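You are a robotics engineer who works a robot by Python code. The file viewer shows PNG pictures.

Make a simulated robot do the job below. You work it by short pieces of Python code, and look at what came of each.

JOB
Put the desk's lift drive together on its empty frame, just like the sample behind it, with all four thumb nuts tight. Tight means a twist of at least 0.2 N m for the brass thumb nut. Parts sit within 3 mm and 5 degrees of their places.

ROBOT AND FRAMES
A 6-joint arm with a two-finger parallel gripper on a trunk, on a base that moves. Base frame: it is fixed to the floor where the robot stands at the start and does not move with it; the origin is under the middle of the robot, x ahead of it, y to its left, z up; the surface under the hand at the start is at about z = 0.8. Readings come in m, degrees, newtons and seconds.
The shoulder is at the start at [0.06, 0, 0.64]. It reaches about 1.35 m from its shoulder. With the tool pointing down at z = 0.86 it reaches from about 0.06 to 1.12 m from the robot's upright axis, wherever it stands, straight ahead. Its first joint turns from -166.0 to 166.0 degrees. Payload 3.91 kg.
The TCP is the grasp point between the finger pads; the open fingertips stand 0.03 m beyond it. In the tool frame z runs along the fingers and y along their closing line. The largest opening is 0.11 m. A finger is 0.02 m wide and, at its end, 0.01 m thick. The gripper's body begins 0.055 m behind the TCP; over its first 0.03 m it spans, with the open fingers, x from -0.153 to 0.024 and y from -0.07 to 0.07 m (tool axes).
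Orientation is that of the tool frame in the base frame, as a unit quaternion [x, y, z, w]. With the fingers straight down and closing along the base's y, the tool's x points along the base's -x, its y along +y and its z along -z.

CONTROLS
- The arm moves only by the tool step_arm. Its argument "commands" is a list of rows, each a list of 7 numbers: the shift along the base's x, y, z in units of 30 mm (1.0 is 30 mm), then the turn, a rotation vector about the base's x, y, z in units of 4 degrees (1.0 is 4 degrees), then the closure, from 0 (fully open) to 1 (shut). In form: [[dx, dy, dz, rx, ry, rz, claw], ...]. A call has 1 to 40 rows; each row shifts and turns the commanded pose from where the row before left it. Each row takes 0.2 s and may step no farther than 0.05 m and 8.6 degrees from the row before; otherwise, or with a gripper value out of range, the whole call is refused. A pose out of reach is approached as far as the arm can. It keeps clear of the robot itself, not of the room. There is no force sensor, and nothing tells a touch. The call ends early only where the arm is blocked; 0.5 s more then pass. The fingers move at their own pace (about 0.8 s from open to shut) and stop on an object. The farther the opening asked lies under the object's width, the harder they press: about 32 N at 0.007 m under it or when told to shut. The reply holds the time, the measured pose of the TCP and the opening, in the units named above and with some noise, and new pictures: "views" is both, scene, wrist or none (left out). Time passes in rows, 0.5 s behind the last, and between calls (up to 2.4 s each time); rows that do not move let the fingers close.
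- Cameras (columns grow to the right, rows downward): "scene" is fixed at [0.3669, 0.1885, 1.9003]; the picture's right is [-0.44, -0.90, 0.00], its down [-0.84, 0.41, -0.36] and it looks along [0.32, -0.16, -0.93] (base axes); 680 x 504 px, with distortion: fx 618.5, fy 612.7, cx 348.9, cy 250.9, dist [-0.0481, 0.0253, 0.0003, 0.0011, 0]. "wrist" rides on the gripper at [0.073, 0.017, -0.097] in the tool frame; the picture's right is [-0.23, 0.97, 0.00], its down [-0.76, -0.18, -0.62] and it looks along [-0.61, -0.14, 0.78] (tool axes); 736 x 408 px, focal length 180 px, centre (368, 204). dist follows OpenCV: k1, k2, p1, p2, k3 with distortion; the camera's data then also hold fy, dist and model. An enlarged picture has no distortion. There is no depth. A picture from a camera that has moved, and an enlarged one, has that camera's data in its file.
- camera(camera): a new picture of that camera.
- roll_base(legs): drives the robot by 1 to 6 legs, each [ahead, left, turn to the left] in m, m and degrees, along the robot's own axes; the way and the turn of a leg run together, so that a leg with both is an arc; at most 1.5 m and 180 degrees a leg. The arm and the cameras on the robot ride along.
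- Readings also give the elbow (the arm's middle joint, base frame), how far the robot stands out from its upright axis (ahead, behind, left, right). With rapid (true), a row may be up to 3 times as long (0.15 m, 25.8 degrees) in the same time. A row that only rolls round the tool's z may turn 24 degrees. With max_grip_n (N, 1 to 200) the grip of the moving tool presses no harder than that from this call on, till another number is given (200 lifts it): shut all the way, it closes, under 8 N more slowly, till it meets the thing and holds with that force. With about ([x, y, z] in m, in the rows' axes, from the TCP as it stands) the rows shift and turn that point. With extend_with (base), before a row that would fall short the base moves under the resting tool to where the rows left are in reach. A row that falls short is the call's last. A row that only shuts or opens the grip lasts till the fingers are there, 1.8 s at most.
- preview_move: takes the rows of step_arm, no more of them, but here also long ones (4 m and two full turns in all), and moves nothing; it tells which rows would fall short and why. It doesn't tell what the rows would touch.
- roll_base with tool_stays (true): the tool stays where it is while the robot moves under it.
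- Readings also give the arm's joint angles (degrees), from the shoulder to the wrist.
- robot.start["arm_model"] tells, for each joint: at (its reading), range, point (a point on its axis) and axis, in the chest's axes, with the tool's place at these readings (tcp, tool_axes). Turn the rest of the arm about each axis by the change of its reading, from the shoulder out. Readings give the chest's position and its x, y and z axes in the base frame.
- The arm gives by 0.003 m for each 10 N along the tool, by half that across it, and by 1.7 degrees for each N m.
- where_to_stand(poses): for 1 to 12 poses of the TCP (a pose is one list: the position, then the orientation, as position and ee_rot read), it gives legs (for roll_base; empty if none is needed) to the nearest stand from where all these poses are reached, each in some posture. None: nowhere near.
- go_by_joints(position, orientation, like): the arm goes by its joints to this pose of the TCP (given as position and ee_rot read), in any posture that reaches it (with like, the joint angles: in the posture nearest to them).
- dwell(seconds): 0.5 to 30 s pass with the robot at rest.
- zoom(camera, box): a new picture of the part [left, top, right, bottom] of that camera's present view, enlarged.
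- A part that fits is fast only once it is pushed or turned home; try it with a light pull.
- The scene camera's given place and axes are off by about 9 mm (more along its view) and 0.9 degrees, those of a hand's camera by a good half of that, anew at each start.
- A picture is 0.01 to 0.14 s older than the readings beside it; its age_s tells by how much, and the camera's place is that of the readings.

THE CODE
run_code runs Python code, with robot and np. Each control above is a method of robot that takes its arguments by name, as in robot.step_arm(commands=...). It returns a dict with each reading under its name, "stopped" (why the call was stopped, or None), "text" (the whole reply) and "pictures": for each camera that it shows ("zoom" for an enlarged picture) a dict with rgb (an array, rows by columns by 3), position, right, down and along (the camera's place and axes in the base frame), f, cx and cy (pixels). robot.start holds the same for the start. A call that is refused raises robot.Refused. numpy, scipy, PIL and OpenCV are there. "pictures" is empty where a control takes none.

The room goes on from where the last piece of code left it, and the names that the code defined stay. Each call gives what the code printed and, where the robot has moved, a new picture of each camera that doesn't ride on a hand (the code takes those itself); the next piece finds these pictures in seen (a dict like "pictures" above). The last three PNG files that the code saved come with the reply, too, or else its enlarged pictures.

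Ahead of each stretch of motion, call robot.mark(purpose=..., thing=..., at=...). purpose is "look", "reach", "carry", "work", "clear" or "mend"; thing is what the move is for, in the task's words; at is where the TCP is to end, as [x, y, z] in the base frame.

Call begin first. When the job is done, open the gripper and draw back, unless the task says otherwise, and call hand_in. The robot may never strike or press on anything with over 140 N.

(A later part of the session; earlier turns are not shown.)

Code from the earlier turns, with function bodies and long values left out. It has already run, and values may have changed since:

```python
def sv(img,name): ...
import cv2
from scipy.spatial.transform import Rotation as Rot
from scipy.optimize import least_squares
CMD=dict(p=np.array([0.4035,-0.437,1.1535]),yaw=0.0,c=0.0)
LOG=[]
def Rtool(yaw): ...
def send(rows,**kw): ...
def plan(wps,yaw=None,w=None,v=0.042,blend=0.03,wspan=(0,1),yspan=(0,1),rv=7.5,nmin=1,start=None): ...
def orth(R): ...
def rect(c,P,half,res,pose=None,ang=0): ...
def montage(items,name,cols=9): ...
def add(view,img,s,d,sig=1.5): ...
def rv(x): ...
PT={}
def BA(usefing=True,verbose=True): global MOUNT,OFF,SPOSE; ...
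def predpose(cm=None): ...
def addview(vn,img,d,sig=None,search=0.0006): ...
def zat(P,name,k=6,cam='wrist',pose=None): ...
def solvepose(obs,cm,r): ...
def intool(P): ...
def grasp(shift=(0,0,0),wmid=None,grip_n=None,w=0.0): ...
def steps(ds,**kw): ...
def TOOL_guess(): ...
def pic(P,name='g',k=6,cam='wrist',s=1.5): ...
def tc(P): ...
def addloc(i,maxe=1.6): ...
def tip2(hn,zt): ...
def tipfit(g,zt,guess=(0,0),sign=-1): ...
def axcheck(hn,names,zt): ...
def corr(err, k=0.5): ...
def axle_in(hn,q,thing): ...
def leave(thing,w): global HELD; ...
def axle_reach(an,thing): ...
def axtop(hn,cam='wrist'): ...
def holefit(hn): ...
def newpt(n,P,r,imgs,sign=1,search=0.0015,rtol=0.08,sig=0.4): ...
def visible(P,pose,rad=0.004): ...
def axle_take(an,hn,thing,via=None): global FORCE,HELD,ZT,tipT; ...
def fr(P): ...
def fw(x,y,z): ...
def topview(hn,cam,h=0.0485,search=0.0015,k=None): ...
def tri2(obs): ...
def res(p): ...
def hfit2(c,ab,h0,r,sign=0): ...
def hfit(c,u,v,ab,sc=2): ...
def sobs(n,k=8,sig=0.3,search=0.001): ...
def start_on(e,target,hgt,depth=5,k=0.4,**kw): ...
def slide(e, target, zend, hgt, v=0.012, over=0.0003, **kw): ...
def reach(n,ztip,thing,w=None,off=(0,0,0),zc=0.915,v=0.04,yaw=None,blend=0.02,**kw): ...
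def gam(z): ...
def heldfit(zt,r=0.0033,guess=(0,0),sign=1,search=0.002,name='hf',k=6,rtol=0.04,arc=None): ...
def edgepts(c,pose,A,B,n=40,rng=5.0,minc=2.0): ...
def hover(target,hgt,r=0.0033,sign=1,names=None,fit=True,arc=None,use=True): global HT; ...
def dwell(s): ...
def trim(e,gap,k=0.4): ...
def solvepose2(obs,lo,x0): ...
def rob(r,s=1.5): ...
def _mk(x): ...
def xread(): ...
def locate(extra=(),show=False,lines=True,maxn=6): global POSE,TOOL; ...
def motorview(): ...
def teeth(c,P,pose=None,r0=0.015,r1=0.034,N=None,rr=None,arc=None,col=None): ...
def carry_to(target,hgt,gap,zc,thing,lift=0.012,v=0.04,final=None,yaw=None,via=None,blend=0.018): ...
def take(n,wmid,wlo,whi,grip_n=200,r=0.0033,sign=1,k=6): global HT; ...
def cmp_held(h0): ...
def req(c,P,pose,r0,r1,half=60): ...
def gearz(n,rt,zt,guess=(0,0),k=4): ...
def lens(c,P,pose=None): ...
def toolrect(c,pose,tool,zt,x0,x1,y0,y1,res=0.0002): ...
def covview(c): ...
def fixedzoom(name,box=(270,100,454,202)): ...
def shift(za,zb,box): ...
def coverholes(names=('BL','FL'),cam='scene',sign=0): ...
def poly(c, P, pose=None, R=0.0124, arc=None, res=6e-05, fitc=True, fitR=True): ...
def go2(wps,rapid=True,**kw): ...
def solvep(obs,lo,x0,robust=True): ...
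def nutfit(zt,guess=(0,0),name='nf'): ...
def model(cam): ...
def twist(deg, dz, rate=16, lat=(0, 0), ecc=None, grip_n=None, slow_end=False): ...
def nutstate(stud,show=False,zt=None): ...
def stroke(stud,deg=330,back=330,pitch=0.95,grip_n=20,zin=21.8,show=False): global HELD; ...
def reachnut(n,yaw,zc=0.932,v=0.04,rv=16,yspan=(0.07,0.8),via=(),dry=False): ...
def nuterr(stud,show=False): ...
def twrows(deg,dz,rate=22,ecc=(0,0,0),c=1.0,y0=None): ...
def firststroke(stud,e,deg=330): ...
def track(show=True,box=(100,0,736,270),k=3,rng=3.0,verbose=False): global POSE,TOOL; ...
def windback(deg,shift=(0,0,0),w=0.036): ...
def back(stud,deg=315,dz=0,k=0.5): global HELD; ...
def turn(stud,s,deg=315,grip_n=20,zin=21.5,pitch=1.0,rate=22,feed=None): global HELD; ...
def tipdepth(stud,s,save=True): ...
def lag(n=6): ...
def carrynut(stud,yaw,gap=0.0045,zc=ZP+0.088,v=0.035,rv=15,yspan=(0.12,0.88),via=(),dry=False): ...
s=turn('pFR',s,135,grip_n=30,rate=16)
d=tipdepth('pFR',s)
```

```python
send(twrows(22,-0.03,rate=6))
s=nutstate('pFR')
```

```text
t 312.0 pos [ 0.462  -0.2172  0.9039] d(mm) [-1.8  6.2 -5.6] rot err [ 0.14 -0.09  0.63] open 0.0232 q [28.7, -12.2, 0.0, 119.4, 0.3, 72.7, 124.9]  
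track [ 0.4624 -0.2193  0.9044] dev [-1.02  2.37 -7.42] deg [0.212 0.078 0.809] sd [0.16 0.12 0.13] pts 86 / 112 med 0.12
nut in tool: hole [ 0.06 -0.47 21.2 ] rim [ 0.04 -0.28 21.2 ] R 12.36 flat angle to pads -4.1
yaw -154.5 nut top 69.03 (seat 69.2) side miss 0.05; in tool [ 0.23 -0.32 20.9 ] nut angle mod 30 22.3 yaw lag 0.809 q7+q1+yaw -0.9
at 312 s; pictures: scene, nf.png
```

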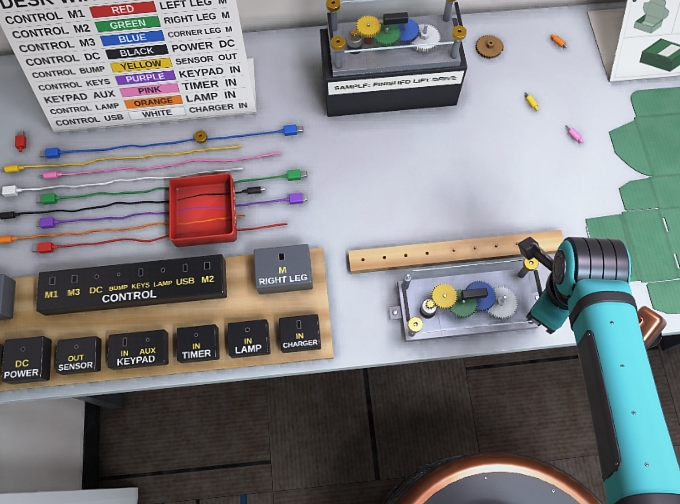

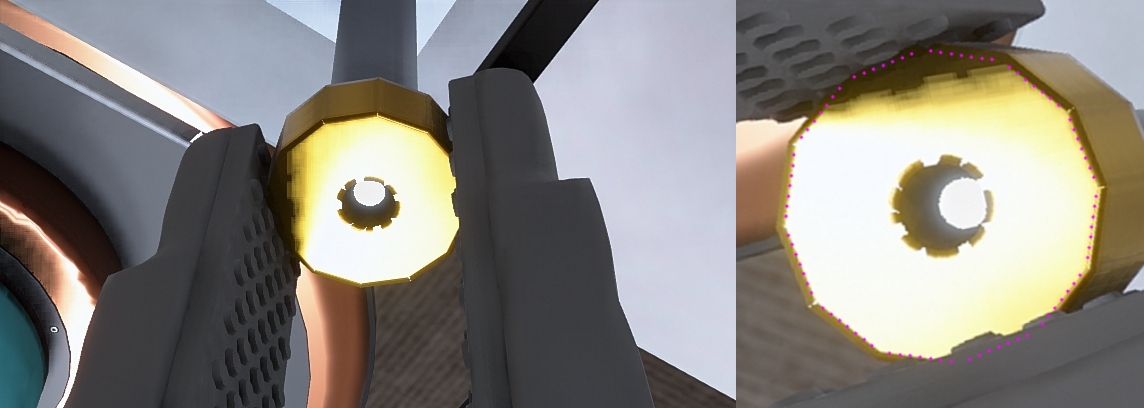

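```python
send(twrows(10,0,rate=4))
s=nutstate('pFR')
```

```text
t 313.7 pos [ 0.4623 -0.217   0.9041] d(mm) [-1.5  6.4 -5.4] rot err [0.08 0.24 0.71] open 0.0243 q [28.4, -12.1, 0.0, 119.4, -0.1, 72.9, 135.5]  
track [ 0.4619 -0.2189  0.9042] dev [-1.44  2.79 -7.54] deg [-0.159  0.026  0.545] sd [0.22 0.1  0.15] pts 96 / 126 med 0.26
nut in tool: hole [-0.26  0.14 21.2 ] rim [-0.12 -0.19 21.2 ] R 12.32 flat angle to pads 4.7
yaw -164.5 nut top 69.66 (seat 69.2) side miss 0.08; in tool [ 0.45  0.17 20.15] nut angle mod 30 20.7 yaw lag 0.545 q7+q1+yaw -0.6
at 314 s; pictures: scene, nf.png
```

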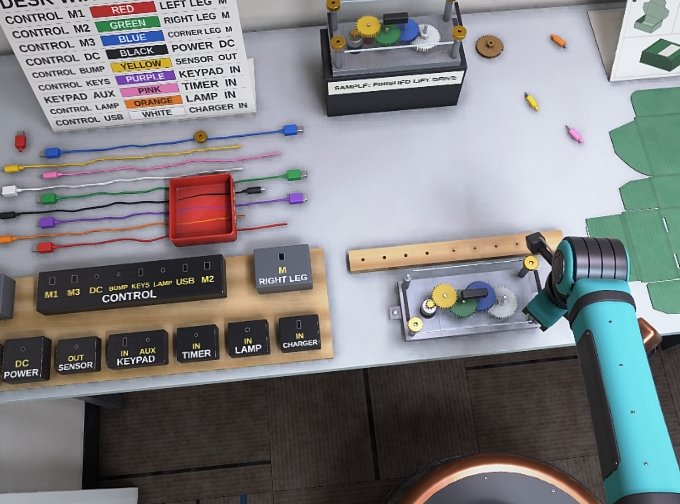

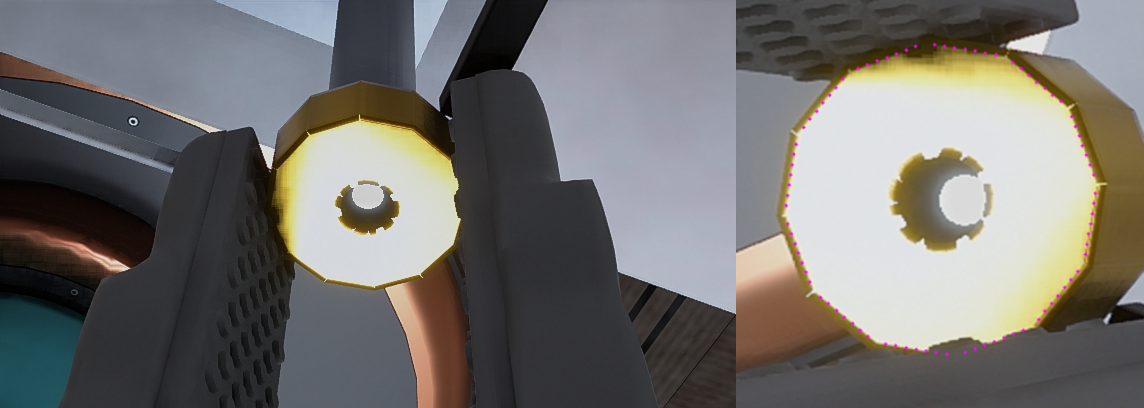

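```python
leave('thumb nut',0.038)
s=nutstate('pFR')
sv(robot.zoom(camera='scene',box=[110,60,290,200])['pictures']['zoom']['rgb'],'sa.png')
```

```text
t 314.5 pos [ 0.4633 -0.2193  0.9065] d(mm) [-0.5  4.1 -3. ] rot err [-0.13  0.1   0.24] open 0.0383 q [28.6, -12.2, 0.0, 119.3, -0.1, 72.8, 135.7]  
track [ 0.4624 -0.2203  0.9054] dev [-0.99  1.33 -6.37] deg [-0.195 -0.09   0.138] sd [0.23 0.09 0.15] pts 104 / 138 med 0.28
nut in tool: hole [ 0.67 -1.58 21.2 ] rim [ 0.72 -1.39 21.2 ] R 12.23 flat angle to pads 5.0
yaw -164.5 nut top 69.31 (seat 69.2) side miss 0.10; in tool [ 0.42 -1.57 21.66] nut angle mod 30 20.6 yaw lag 0.138 q7+q1+yaw -0.2
at 315 s; pictures: scene, nf.png, sa.png
```

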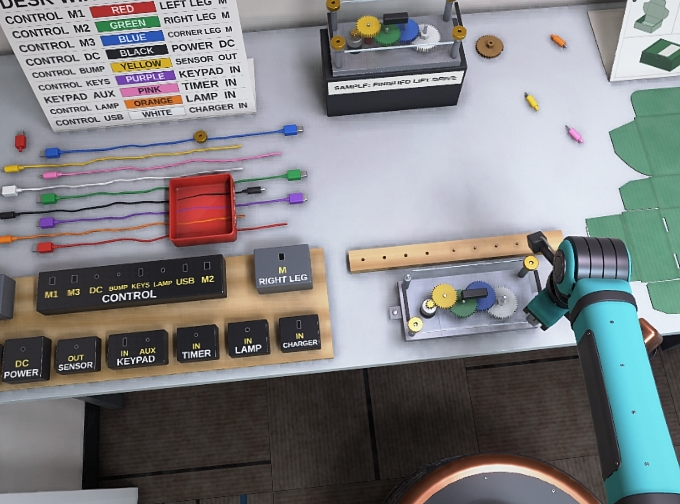

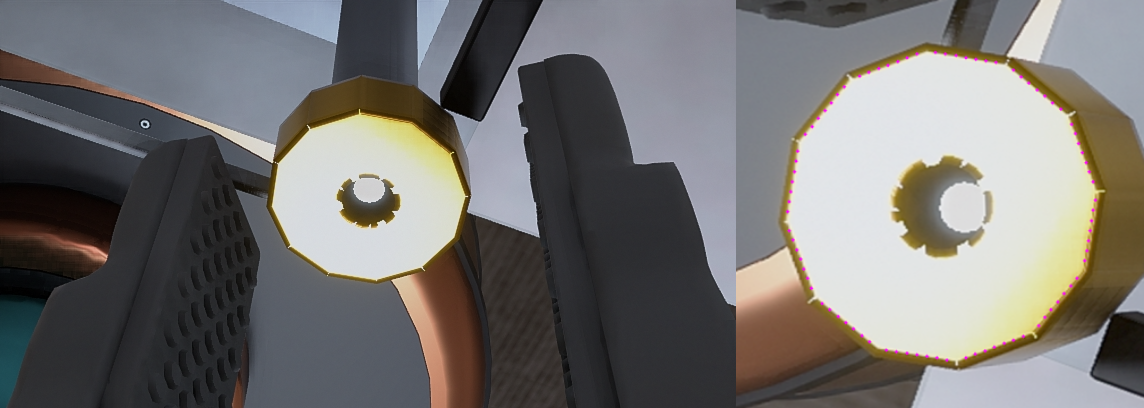

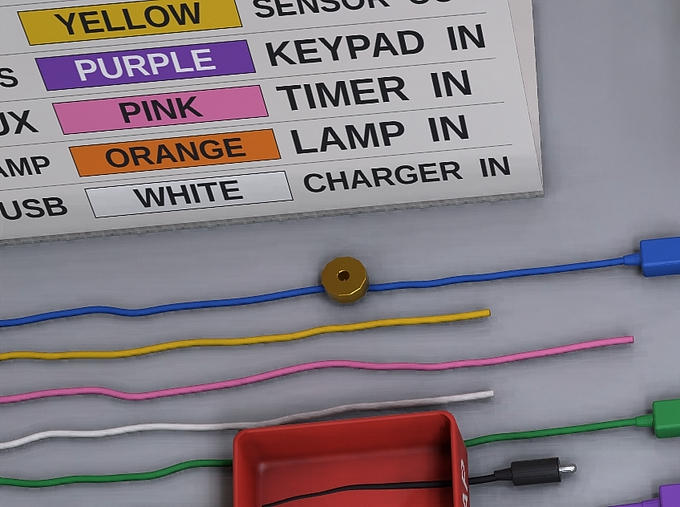

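```python
BIAS=np.array([-0.0007,0.0015,-0.0060])
def hoverrows(n,yaw,zh,zc=0.937,v=0.045,rv=16,yspan=(0.05,0.75)):
    a=PT[n];p=CMD['p'].copy();e=tc([a[0],a[1],zh]);z=tc([0,0,zc])[2]
    rows=plan([p+[0,0,0.014]],v=0.008);st=dict(p=p+[0,0,0.014],yaw=CMD['yaw'],c=CMD['c'])
    rows+=plan([[p[0],p[1],z],[e[0],e[1],z],e],start=st,blend=0.06,v=v,w=0.038,yaw=yaw,yspan=yspan,rv=rv)
    return rows
def dry(rows):
    P=CMD['p']+np.cumsum(np.array(rows)[:,:3],0)*0.03;Y=CMD['yaw']+np.cumsum(np.array(rows)[:,5])*4
    print([(*fr(q+OFF+BIAS).round(0).tolist(),round(y)) for q,y in zip(P,Y)])
    print(robot.preview_move(commands=[[float(x) for x in r] for r in rows])['text'])
rows=hoverrows('nutA',78.3,PT['nutA'][2]+0.022+0.045)
dry(rows+[[0,0,-0.5,0,0,0,rows[-1][6]]]*3)
sv(robot.zoom(camera='scene',box=[165,110,235,162])['pictures']['zoom']['rgb'],'sa.png')
```

```text
[(229.0, 12.0, 98.0, -165), (229.0, 12.0, 105.0, -165), (227.0, 14.0, 117.0, -165), (206.0, 30.0, 122.0, -165), (178.0, 52.0, 123.0, -149), (149.0, 74.0, 123.0, -133), (121.0, 96.0, 123.0, -117), (92.0, 118.0, 123.0, -101), (63.0, 140.0, 123.0, -86), (35.0, 161.0, 123.0, -70), (6.0, 183.0, 123.0, -54), (-22.0, 205.0, 123.0, -38), (-51.0, 227.0, 123.0, -23), (-79.0, 249.0, 123.0, -7), (-108.0, 271.0, 123.0, 9), (-136.0, 293.0, 123.0, 25), (-165.0, 315.0, 123.0, 40), (-194.0, 337.0, 123.0, 56), (-222.0, 359.0, 123.0, 72), (-251.0, 381.0, 123.0, 78), (-279.0, 403.0, 123.0, 78), (-308.0, 424.0, 123.0, 78), (-336.0, 446.0, 119.0, 78), (-356.0, 461.0, 97.0, 78), (-356.0, 462.0, 73.0, 78), (-356.0, 462.0, 64.0, 78), (-356.0, 462.0, 49.0, 78), (-356.0, 462.0, 34.0, 78), (-356.0, 462.0, 19.0, 78)]
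every row is in reach
at 315 s; pictures: scene, sa.png
```

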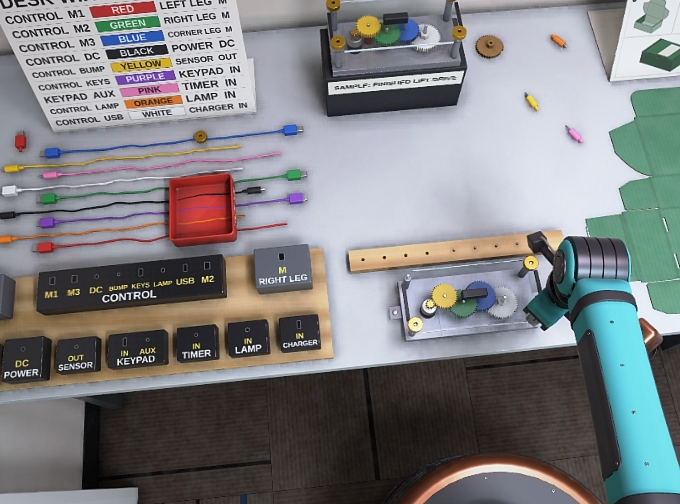

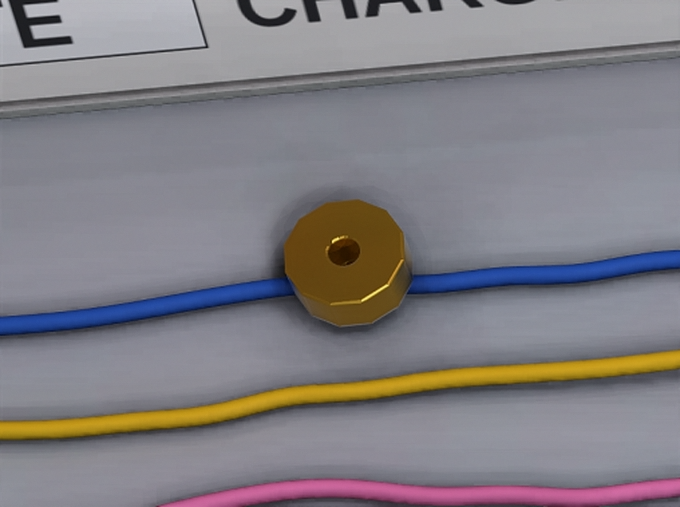

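```python
a=PT['nutA']
robot.mark(purpose='reach',thing='thumb nut',at=[float(a[0]),float(a[1]),float(a[2]+0.023)])
send(rows,rapid=True)
locate(['nutA'],lines=False,maxn=1)
T=intool(PT['nutA']);print(T*1000);t,rel=nutfit(T[2],(T[0],T[1]))
w=robot.camera(camera='wrist')['pictures']['wrist']['rgb'];sv(cv2.resize(w,None,fx=2,fy=2,interpolation=cv2.INTER_CUBIC),'w.png')
print(CMD['r']['text'])
```

```text
time_s: 320.4
position: [1.086, 0.1761, 0.9135]
ee_rot: [-0.635, 0.772, -0.002, 0.0]
opening: 0.0383
joint angles: [-9.7, 59.2, 0.0, 11.7, -0.1, 108.7, -69.2]
elbow: [0.5858, 0.0875, 0.9027]
joints allow a turn about the tool's z of: [210.0, -80.0]
robot x, y, heading: [0.0008, 0.0009, -0.3]
stands out: [1.147, 0.304, 0.34, 0.305]
chest position: [0.0635, 0.0007, 0.639]
chest axes: [[1.0, 0.0, -0.0062], [0.0, 1.0, -0.0008], [0.0062, 0.0008, 1.0]]
stopped in row 26: the arm was blocked; the commanded pose is now the measured one
t 320.4 pos [1.086  0.1761 0.9135] d(mm) [-1.2  5.  31.2] rot err [-0.18 -0.14  0.58] open 0.0383 q [-9.7, 59.2, 0.0, 11.7, -0.1, 108.7, -69.2] STOP stopped in row 26: the arm was blocked; the commanded pose is now the measured one
tool [1.0876 0.1753 0.9132] dev [ 0.77  2.45 28.55] deg [ 0.   -0.06  0.  ] sd [0.36 0.46 1.13] {'nutA': 0.1} {}
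[  1.2462   1.3515 101.5436]
nut in tool: hole [  1.25   1.37 101.54] rim [  1.12   1.33 101.54] R 12.91 flat angle to pads -8.2
time_s: 320.4
position: [1.086, 0.1761, 0.9135]
ee_rot: [-0.635, 0.772, -0.002, 0.0]
opening: 0.0383
joint angles: [-9.7, 59.2, 0.0, 11.7, -0.1, 108.7, -69.2]
elbow: [0.5858, 0.0875, 0.9027]
joints allow a turn about the tool's z of: [210.0, -80.0]
robot x, y, heading: [0.0008, 0.0009, -0.3]
stands out: [1.147, 0.304, 0.34, 0.305]
chest position: [0.0635, 0.0007, 0.639]
chest axes: [[1.0, 0.0, -0.0062], [0.0, 1.0, -0.0008], [0.0062, 0.0008, 1.0]]
stopped in row 26: the arm was blocked; the commanded pose is now the measured one
at 320 s; pictures: scene, nf.png, w.png
```

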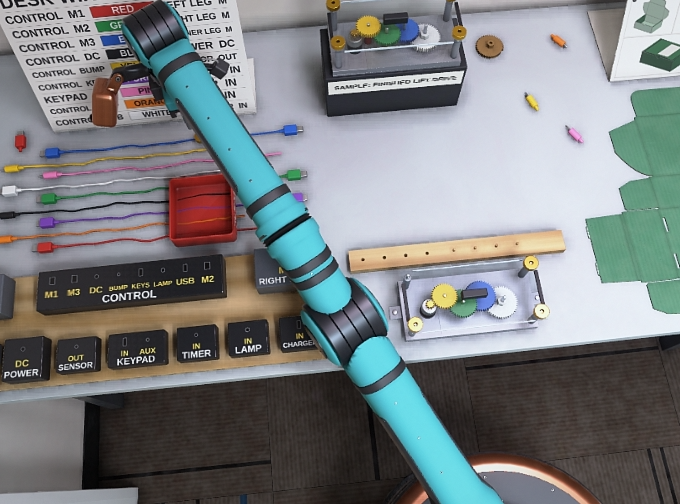

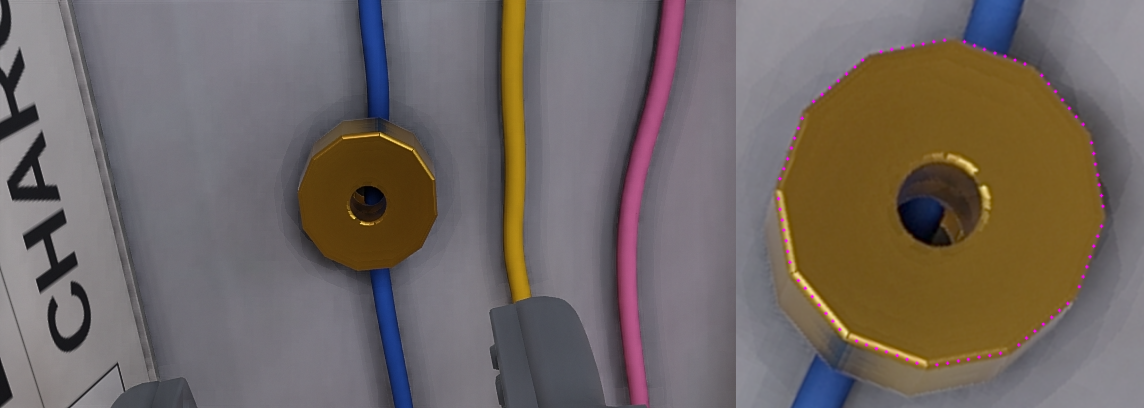

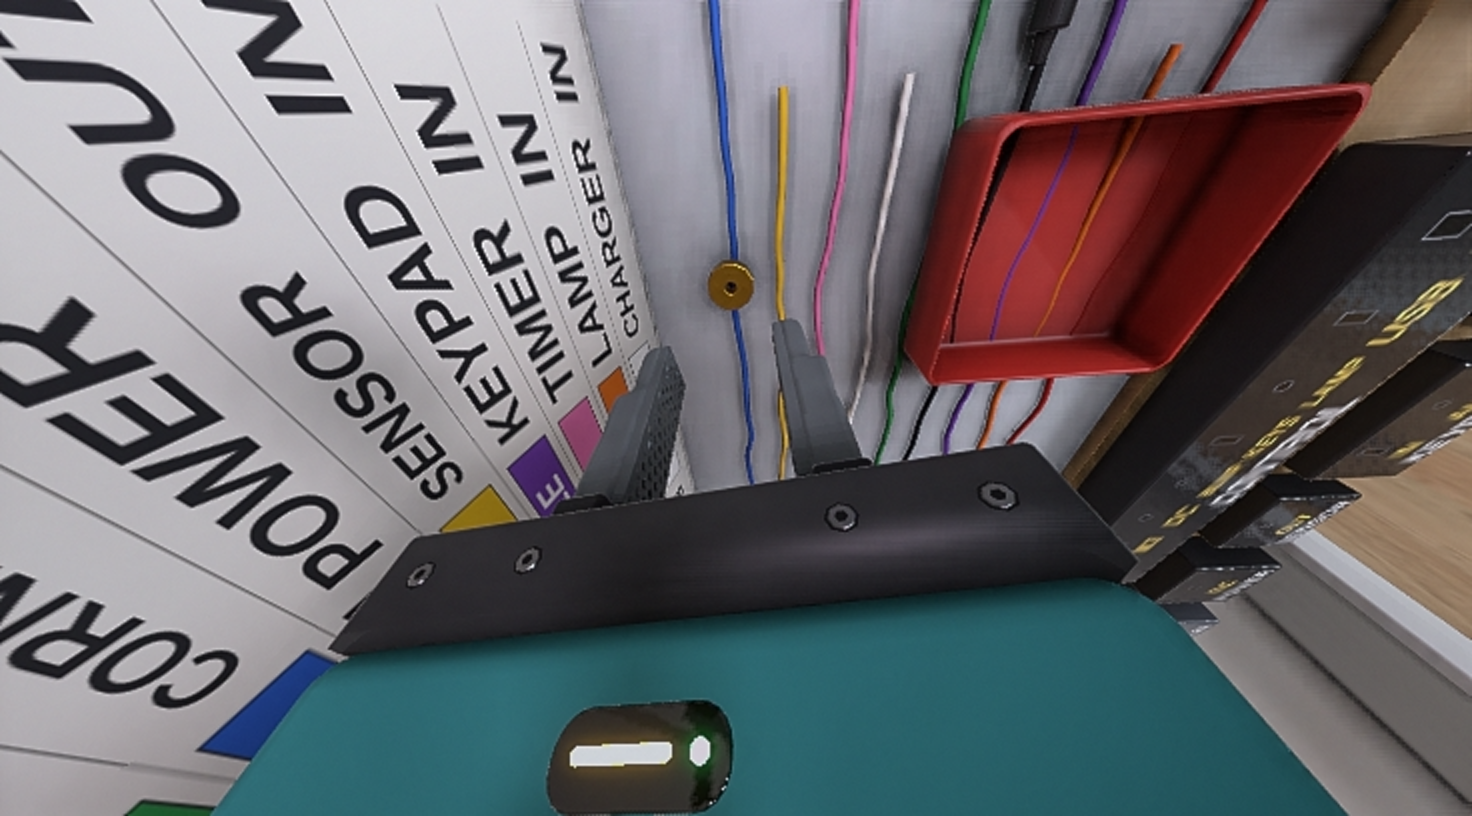

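```python
z1=robot.zoom(camera='scene',box=[240,240,460,403])['pictures']['zoom'];sv(z1['rgb'],'sa.png')
a0=robot.start['pictures']['scene']['rgb'];a1=robot.camera(camera='scene')['pictures']['scene']['rgb']
cr=lambda a:cv2.resize(a[230:410,200:440],None,fx=3,fy=3,interpolation=cv2.INTER_CUBIC)
sv(np.hstack([cr(a0),cr(a1)]),'cmp.png')
print(robot.start['arm_model'])
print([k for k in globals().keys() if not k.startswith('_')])
print(fr(np.array([0.5858,0.0875,0.9027])))
```

```text
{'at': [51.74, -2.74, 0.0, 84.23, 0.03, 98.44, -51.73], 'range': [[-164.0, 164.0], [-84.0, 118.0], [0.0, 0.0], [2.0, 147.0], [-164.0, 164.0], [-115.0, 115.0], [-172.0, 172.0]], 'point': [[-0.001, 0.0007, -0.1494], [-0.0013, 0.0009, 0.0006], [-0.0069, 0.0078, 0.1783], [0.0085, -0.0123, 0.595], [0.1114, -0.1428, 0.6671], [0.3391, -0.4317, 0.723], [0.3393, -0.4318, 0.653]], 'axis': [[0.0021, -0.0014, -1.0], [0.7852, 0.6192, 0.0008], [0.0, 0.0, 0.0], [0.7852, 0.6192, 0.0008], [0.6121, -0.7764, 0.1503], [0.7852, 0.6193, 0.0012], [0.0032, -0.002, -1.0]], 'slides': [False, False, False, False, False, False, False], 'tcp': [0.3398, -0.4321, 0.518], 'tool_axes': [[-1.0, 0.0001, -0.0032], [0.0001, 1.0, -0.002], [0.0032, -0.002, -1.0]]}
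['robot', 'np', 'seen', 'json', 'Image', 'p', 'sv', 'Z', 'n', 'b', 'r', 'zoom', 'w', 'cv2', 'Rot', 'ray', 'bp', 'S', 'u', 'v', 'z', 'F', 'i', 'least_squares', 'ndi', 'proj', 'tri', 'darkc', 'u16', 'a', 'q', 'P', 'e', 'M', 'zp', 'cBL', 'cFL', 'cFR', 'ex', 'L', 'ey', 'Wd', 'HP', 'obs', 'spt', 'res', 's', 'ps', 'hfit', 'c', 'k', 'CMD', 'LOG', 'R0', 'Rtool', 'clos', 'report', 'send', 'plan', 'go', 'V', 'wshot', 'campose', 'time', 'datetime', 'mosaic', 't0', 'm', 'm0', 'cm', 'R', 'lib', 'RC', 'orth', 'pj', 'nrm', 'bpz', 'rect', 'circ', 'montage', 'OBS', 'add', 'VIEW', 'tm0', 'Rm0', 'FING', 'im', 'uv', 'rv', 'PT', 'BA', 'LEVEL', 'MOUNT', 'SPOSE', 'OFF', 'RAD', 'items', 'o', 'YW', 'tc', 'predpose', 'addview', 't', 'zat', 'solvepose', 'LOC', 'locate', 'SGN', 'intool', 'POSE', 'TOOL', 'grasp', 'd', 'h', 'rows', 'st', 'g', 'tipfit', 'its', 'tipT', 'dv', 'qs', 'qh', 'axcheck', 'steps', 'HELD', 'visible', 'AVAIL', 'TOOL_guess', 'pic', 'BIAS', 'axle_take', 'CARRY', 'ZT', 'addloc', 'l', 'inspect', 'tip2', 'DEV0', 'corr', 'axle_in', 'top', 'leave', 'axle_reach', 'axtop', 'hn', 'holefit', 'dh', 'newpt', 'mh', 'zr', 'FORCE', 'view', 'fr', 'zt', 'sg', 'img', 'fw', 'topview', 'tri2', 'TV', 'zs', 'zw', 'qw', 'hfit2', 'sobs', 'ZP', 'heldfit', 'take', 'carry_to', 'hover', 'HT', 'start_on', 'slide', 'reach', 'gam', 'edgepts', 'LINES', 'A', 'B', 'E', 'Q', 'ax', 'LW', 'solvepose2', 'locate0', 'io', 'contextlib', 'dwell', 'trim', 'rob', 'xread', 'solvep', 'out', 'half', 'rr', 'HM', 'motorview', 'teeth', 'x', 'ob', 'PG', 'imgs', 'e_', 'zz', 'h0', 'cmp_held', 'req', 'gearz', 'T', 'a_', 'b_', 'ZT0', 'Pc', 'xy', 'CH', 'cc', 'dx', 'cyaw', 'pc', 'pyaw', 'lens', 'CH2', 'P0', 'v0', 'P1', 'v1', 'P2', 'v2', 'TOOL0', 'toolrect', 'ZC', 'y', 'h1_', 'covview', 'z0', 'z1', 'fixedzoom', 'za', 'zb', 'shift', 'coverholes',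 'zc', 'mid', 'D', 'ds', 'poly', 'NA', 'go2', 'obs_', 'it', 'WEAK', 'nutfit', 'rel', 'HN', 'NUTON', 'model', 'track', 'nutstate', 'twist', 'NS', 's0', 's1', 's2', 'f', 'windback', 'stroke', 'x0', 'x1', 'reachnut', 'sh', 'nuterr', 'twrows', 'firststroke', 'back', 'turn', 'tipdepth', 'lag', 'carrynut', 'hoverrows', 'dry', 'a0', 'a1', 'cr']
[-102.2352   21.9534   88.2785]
at 320 s; pictures: sa.png, cmp.png
```

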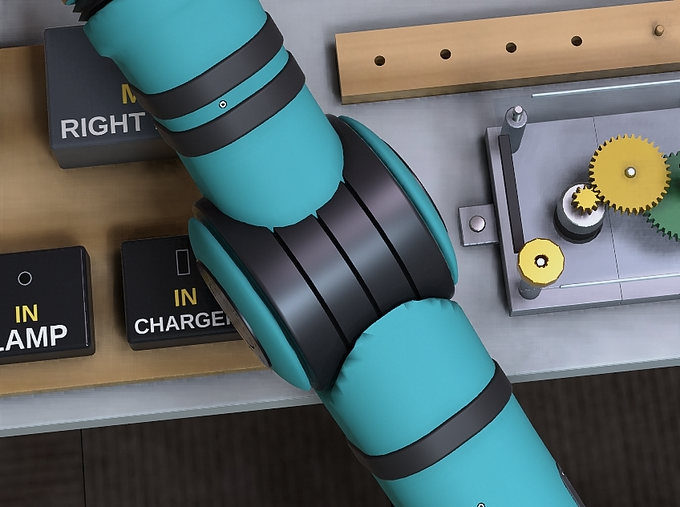

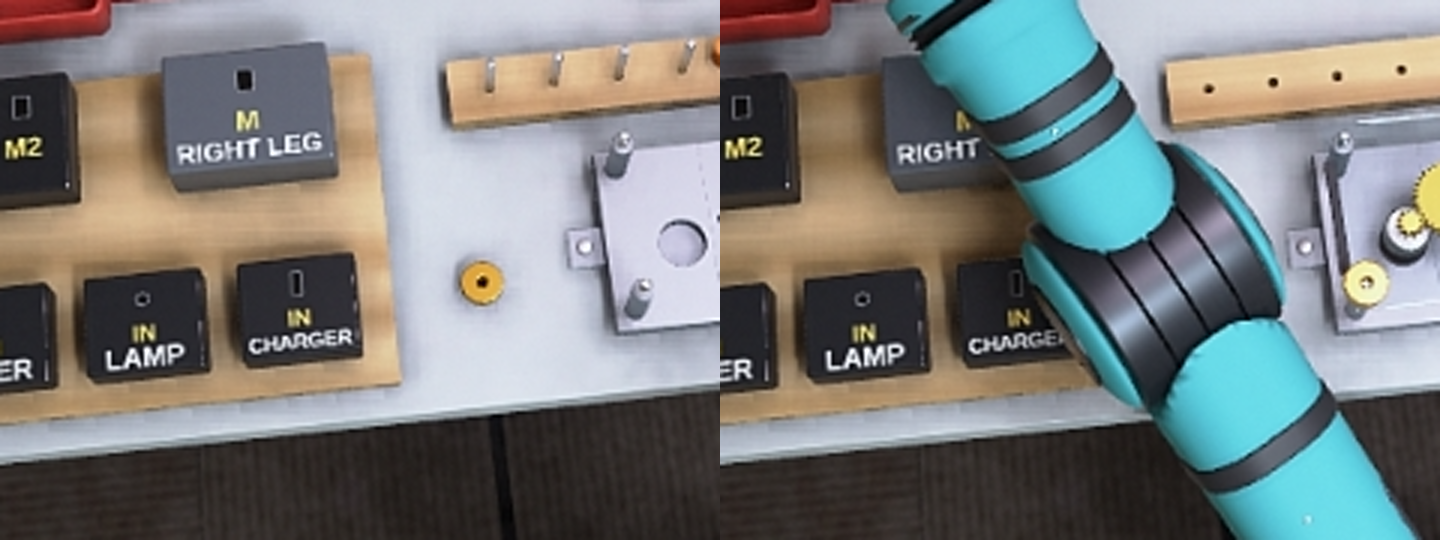

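```python
r=CMD['r'];CMD['p']=np.array(r['position'],float);CMD['yaw']=78.9
BIAS=np.array([-0.0001,-0.0032,-0.0025])
def elbow(P):
    S=np.array([0.0635,0.0,0.639]);W=np.array(P)+[0,0,0.205];d=W-S;D=np.linalg.norm(d);L1,L2=0.5946,0.5492
    h=np.hypot(d[0],d[1]);el=np.arctan2(d[2],h);c=(L1*L1+D*D-L2*L2)/(2*L1*D);a=np.arccos(min(c,1))
    return S+L1*np.array([np.cos(el+a)*d[0]/h,np.cos(el+a)*d[1]/h,np.sin(el+a)])
for z_ in (0.9135,0.9015,0.88,0.86,0.835): print(z_,elbow([1.086,0.1761,z_]))
c=CMD['c'];rows=[[0,0,dz/30,0,0,0,c] for dz in (-0.6,-1.2,-2.2,-3.5,-4.5)]
print(robot.preview_move(commands=rows)['text'])
robot.mark(purpose='mend',thing='thumb nut',at=[1.086,0.176,0.9015])
r=send(rows);print(r['elbow'],r['joint angles'])
```

```text
0.9135 [0.5862 0.09   0.9077]
0.9015 [0.572  0.0876 0.9345]
0.88 [0.5603 0.0856 0.9543]
0.86 [0.5539 0.0845 0.9644]
0.835 [0.5489 0.0836 0.972 ]
every row is in reach
time_s: 321.0
position: [1.0848, 0.176, 0.9174]
ee_rot: [-0.635, 0.772, -0.002, 0.002]
opening: 0.0383
joint angles: [-9.8, 59.3, 0.0, 11.3, -0.1, 108.9, -69.2]
elbow: [0.5846, 0.0894, 0.9029]
joints allow a turn about the tool's z of: [210.0, -80.0]
robot x, y, heading: [0.0008, 0.0009, -0.3]
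stands out: [1.145, 0.304, 0.339, 0.305]
chest position: [0.0635, 0.0004, 0.6399]
chest axes: [[1.0, 0.0, -0.0052], [0.0, 1.0, -0.0006], [0.0052, 0.0006, 1.0]]
stopped in row 1: the arm was blocked; the commanded pose is now the measured one
t 321.0 pos [1.0848 0.176  0.9174] d(mm) [-1.2 -0.1 15.9] rot err [-0.03 -0.32 -0.02] open 0.0383 q [-9.8, 59.3, 0.0, 11.3, -0.1, 108.9, -69.2] STOP stopped in row 1: the arm was blocked; the commanded pose is now the measured one
[0.5846, 0.0894, 0.9029] [-9.8, 59.3, 0.0, 11.3, -0.1, 108.9, -69.2]
at 321 s; pictures: scene
```

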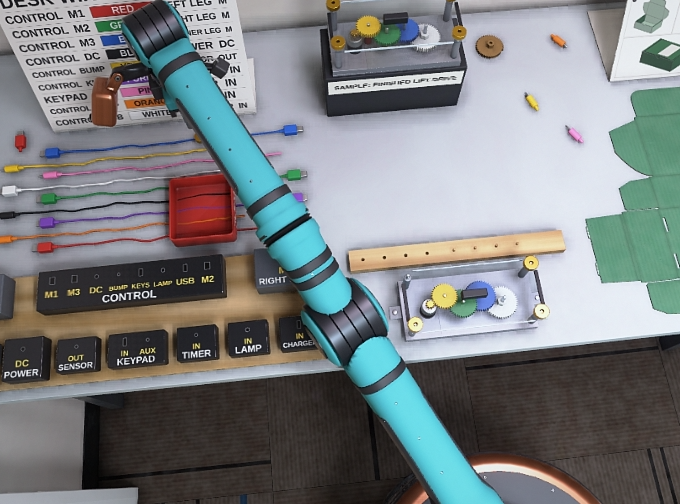

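```python
X=[];Y=[]
for c_,r_ in LOG[:-2]:
    if 'chest axes' in r_ and 'elbow' in r_:
        ca=np.array(r_['chest axes']);el=np.array(r_['elbow']);p_=np.array(r_['position'])
        X.append([1,el[0],p_[0]]);Y.append(ca[0][2])
X=np.array(X);Y=np.array(Y);co=np.linalg.lstsq(X,Y,rcond=None)[0];print(len(Y),co,np.std(X@co-Y),X.max(0))
print('free tilt here',np.array([1,0.585,1.085])@co)
i=np.argsort(-X[:,2])[:6];print(np.c_[X[i],Y[i]])
AM=robot.start['arm_model']
def fk(q,chest=None,axes=None):
    pts=np.array(AM['point']+[AM['tcp']],float);axs=np.array(AM['axis'],float);Rt=np.array(AM['tool_axes'],float).T
    for j in range(7):
        if np.linalg.norm(axs[j])<0.5: continue
        Rj=Rot.from_rotvec(axs[j]/np.linalg.norm(axs[j])*np.radians(q[j]-AM['at'][j])).as_matrix()
        pts[j+1:]=(pts[j+1:]-pts[j])@Rj.T+pts[j];axs[j+1:]=axs[j+1:]@Rj.T;Rt=Rj@Rt
    C=np.array(CMD['r']['chest position'] if chest is None else chest);A_=np.array(CMD['r']['chest axes'] if axes is None else axes).T
    return pts@A_.T+C,A_@Rt
q0=np.array(CMD['r']['joint angles']);P_,R_=fk(q0);print(P_[[3,5,7]],CMD['r']['position'])
def ik(P,R,q):
    idx=[0,1,3,4,5,6]
    def res(x):
        qq=np.array(q,float);qq[idx]=x;p,r=fk(qq);return np.r_[(p[7]-P)*1000,np.degrees(Rot.from_matrix(r@R.T).as_rotvec())*3]
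    o=least_squares(res,np.array(q,float)[idx]);qq=np.array(q,float);qq[idx]=o.x;return qq,np.abs(o.fun).max()
tgt=np.array([1.083,0.1745,0.875]);q1_,er=ik(tgt,Rtool(78.3),q0+[0,-6,0,15,0,-9,0]);print(q1_.round(1),er)
for f_ in np.linspace(0,1,6):
    p,r=fk(q0+(q1_-q0)*f_);print(p[7].round(4),p[3].round(4),np.degrees(Rot.from_matrix(r@Rtool(78.3).T).as_rotvec()).round(2))
print(robot.preview_move(commands=[[-0.1,0,-1.4,0,0,0,CMD['c']]]))
```

```text
161 [-0.0003 -0.005  -0.0033] 0.00013336365601573355 [1.     0.4293 0.9428]
free tilt here -0.006858602180027392
[[ 1.      0.4287  0.9428 -0.0056]
 [ 1.      0.4287  0.9426 -0.0056]
 [ 1.      0.4293  0.9421 -0.0056]
 [ 1.      0.329   0.8611 -0.0048]
 [ 1.      0.329   0.8611 -0.0047]
 [ 1.      0.3232  0.8594 -0.0049]]
[[0.5886 0.0926 0.9016]
 [1.0828 0.1783 1.1253]
 [1.0839 0.1779 0.9203]] [1.0848, 0.176, 0.9174]
[ -9.6  52.3   0.   30.2   0.1  97.3 -68.7] 3.3306690738754696e-13
[1.0839 0.1779 0.9203] [0.5886 0.0926 0.9016] [-0.13 -0.33  0.67]
[1.0861 0.1776 0.9122] [0.5822 0.0911 0.9146] [-0.1  -0.26  0.54]
[1.0872 0.1771 0.9036] [0.5755 0.0896 0.9274] [-0.08 -0.2   0.41]
[1.087  0.1765 0.8945] [0.5685 0.0881 0.94  ] [-0.05 -0.13  0.28]
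[1.0856 0.1756 0.885 ] [0.5612 0.0865 0.9525] [-0.03 -0.07  0.14]
[1.083  0.1745 0.875 ] [0.5536 0.0848 0.9648] [-0. -0. -0.]
{'stopped': None, 'text': 'every row is in reach', 'every row is in reach': '', 'pictures': {}}
at 321 s; pictures: scene
```

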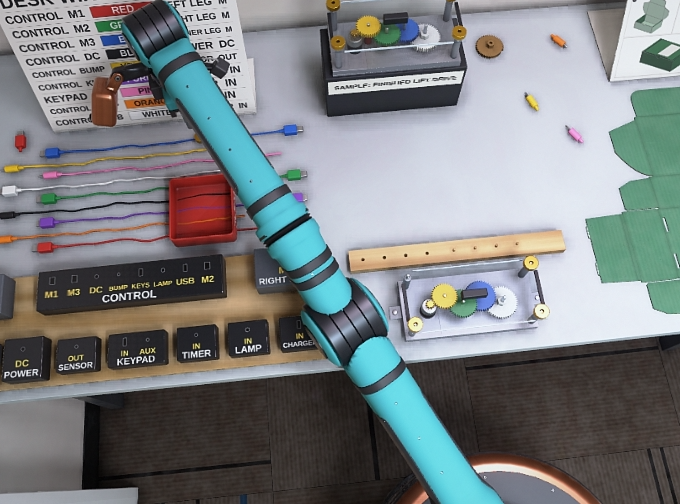

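```python
robot.mark(purpose='mend',thing='thumb nut',at=[1.083,0.1745,0.875])
quat=Rot.from_matrix(Rtool(78.3)).as_quat()
try:
    r=robot.go_by_joints(position=[1.083,0.1745,0.875],orientation=[float(x) for x in quat],like=[float(x) for x in q1_])
    print(r['text'])
except robot.Refused as ex_:
    print('refused',ex_)
```

```text
time_s: 321.7
position: [1.0832, 0.1746, 0.924]
ee_rot: [-0.635, 0.772, -0.003, 0.004]
opening: 0.0383
joint angles: [-9.8, 59.4, 0.0, 10.5, -0.2, 109.4, -69.2]
elbow: [0.5858, 0.0905, 0.9018]
robot x, y, heading: [0.0008, 0.0009, -0.3]
stands out: [1.142, 0.305, 0.339, 0.305]
chest position: [0.0634, 0.0011, 0.6397]
chest axes: [[1.0, 0.0, -0.0038], [0.0, 1.0, -0.0002], [0.0038, 0.0002, 1.0]]
stopped: the arm was blocked; the commanded pose is now the measured one
at 322 s; pictures: scene
```

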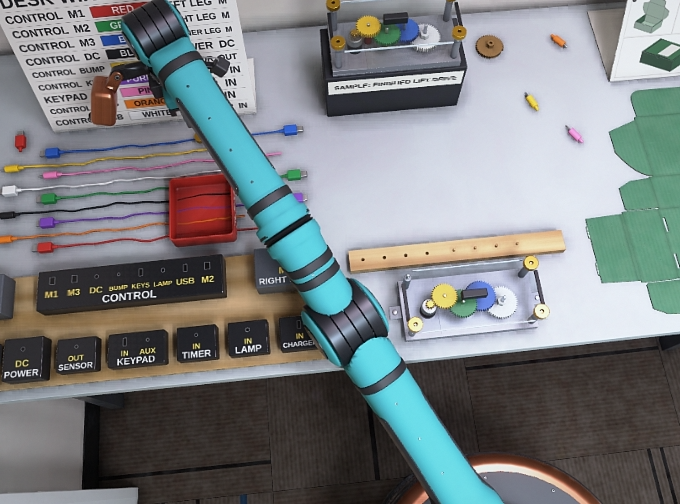

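```python
r3=r;CMD['r']=r3;CMD['p']=np.array(r3['position'],float)
Rm=Rot.from_quat(r3['ee_rot']).as_matrix();CMD['yaw']=78.3+np.degrees(Rot.from_matrix(Rm@Rtool(78.3).T).as_rotvec())[2];print(CMD['yaw'])
q0=np.array(r3['joint angles'])
# straightest elbow angle of the model
qq=q0.copy();Ds=[]
for a4 in np.arange(5,14,0.1):
    qq[3]=a4;p,_=fk(qq);Ds.append((np.linalg.norm(p[5]-p[1]),a4))
print('straight at',max(Ds))
L_=[(r_['time_s'],r_['chest position'][0],r_['chest axes'][0][2],np.array([1,r_['elbow'][0],r_['position'][0]])@co) for c_,r_ in LOG[:-2] if 'chest axes' in r_]
L_=np.array(L_);print('pivot depth',np.polyfit(-L_[:,2],L_[:,1],1))
k=np.argsort(-np.abs(L_[:,2]-L_[:,3]))[:8];print(L_[k].round(5))
print(L_[(L_[:,0]>222)&(L_[:,0]<236)].round(5))
u=np.array([1.0832-0.0634,0.1746,0]);u/=np.linalg.norm(u);c=CMD['c']
dvec=-0.72*u+np.array([0,0,0.69])
for n_,step in ((1,0.002),(1,0.01),(1,0.03),(2,0.03),(1,0.048)):
    rows=[[*map(float,dvec*step/0.03),0,0,0,c]]*n_
    print(n_,step,robot.preview_move(commands=rows)['text'])
P0_=fk(q0)[0][7];q=q0+[0,-1,0,2,0,-1,0]
for d_ in (0.002,0.005,0.015,0.03,0.06):
    q,er=ik(P0_+dvec*d_,fk(q0)[1],q);print(d_,q.round(1),fk(q)[0][3].round(4))
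```

```text
78.87724475922938
straight at (np.float64(1.143795525983), np.float64(9.299999999999985))
pivot depth [0.5804 0.0602]
[[226.5      0.0617  -0.0018  -0.0025]
 [ 30.1      0.0597  -0.0016  -0.0022]
 [ 14.1      0.0612  -0.0017  -0.0021]
 [ 95.1      0.0613  -0.0018  -0.0022]
 [ 94.6      0.0613  -0.0018  -0.0022]
 [258.9      0.0618  -0.0028  -0.0025]
 [ 38.       0.0617  -0.0021  -0.0024]
 [310.5      0.0612  -0.0021  -0.0018]]
[[222.7      0.0624  -0.0026  -0.0025]
 [226.5      0.0617  -0.0018  -0.0025]
 [227.1      0.0617  -0.0024  -0.0024]
 [230.6      0.0616  -0.0024  -0.0024]
 [231.4      0.0617  -0.0026  -0.0024]
 [235.3      0.0617  -0.0027  -0.0024]]
1 0.002 every row is in reach
1 0.01 every row is in reach
1 0.03 every row is in reach
2 0.03 every row is in reach
1 0.048 every row is in reach
0.002 [ -9.8  57.9   0.   13.5  -0.2 107.9 -69.2] [0.5815 0.0921 0.9154]
0.005 [ -9.8  56.6   0.   15.8  -0.2 106.9 -69.2] [0.5756 0.0911 0.9267]
0.015 [ -9.8  54.    0.   20.3  -0.2 105.  -69.2] [0.5619 0.0887 0.9505]
0.03 [ -9.8  51.2   0.   24.7  -0.2 103.4 -69.2] [0.5463 0.0861 0.9751]
0.06 [ -9.8  46.8   0.   30.7  -0.2 101.7 -69.2] [0.5201 0.0816 1.0111]
at 322 s; pictures: scene
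```

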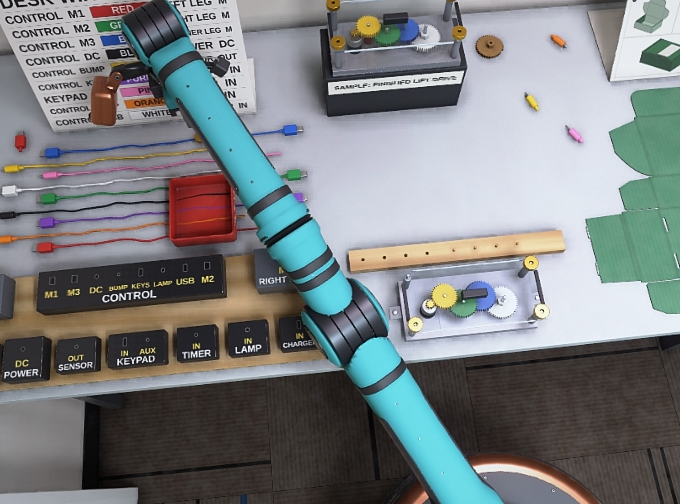

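```python
rows=[[*map(float,dvec*0.030/0.03),0,0,0,c],[*map(float,dvec*0.010/0.03),0,0,0,c]]
robot.mark(purpose='mend',thing='thumb nut',at=[float(x) for x in CMD['p']+dvec*0.04])
r=send(rows);print(r['text'])
```

```text
t 323.3 pos [1.0522 0.1712 0.9514] d(mm) [-2.6  1.5 -0.2] rot err [-0.05 -0.48  0.  ] open 0.0383 q [-9.8, 48.2, 0.0, 29.4, -0.2, 101.6, -69.2]  
time_s: 323.3
position: [1.0522, 0.1712, 0.9514]
ee_rot: [-0.635, 0.772, -0.003, 0.003]
opening: 0.0383
joint angles: [-9.8, 48.2, 0.0, 29.4, -0.2, 101.6, -69.2]
elbow: [0.5257, 0.0804, 1.0023]
joints allow a turn about the tool's z of: [230.0, -90.0]
robot x, y, heading: [0.0008, 0.0009, -0.3]
stands out: [1.111, 0.304, 0.334, 0.305]
chest position: [0.0643, 0.0012, 0.6382]
chest axes: [[1.0, 0.0, -0.0063], [0.0, 1.0, -0.0009], [0.0063, 0.0009, 1.0]]
at 323 s; pictures: scene
```

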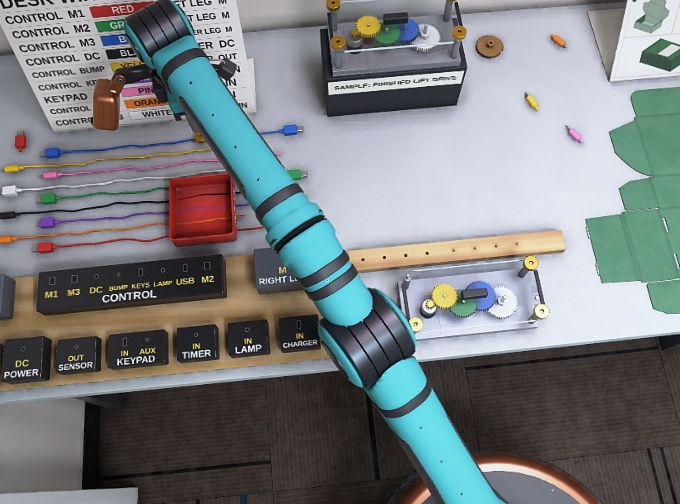

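```python
a1=robot.camera(camera='scene')['pictures']['scene']['rgb']
cr=lambda a:cv2.resize(a[240:390,150:350],None,fx=3.5,fy=3.5,interpolation=cv2.INTER_CUBIC)
sv(np.hstack([cr(a0),cr(a1)]),'cmp.png')
wz=robot.zoom(camera='wrist',box=[60,130,428,334])['pictures']['zoom'];sv(cv2.resize(wz['rgb'],None,fx=2,fy=2,interpolation=cv2.INTER_CUBIC),'w.png')
sv(cv2.resize(a0[0:140,20:280],None,fx=5,fy=5,interpolation=cv2.INTER_CUBIC),'sa.png')
print({k:v for k,v in wz.items() if k!='rgb'});print(SPOSE)
```

```text
{'position': array([1.0202, 0.1001, 1.0478]), 'right': array([-0.9119,  0.4103, -0.0076]), 'down': array([0.3158, 0.7134, 0.6255]), 'along': array([ 0.2622,  0.5681, -0.7802]), 'f': 360.1, 'cx': 616.0, 'cy': 148.0, 'age_s': 0.127}
(array([0.3646, 0.1915, 1.8961]), array([[-0.4396, -0.8414,  0.3144],
       [-0.8982,  0.4122, -0.1528],
       [-0.001 , -0.3495, -0.9369]]))
at 323 s; pictures: cmp.png, w.png, sa.png
```

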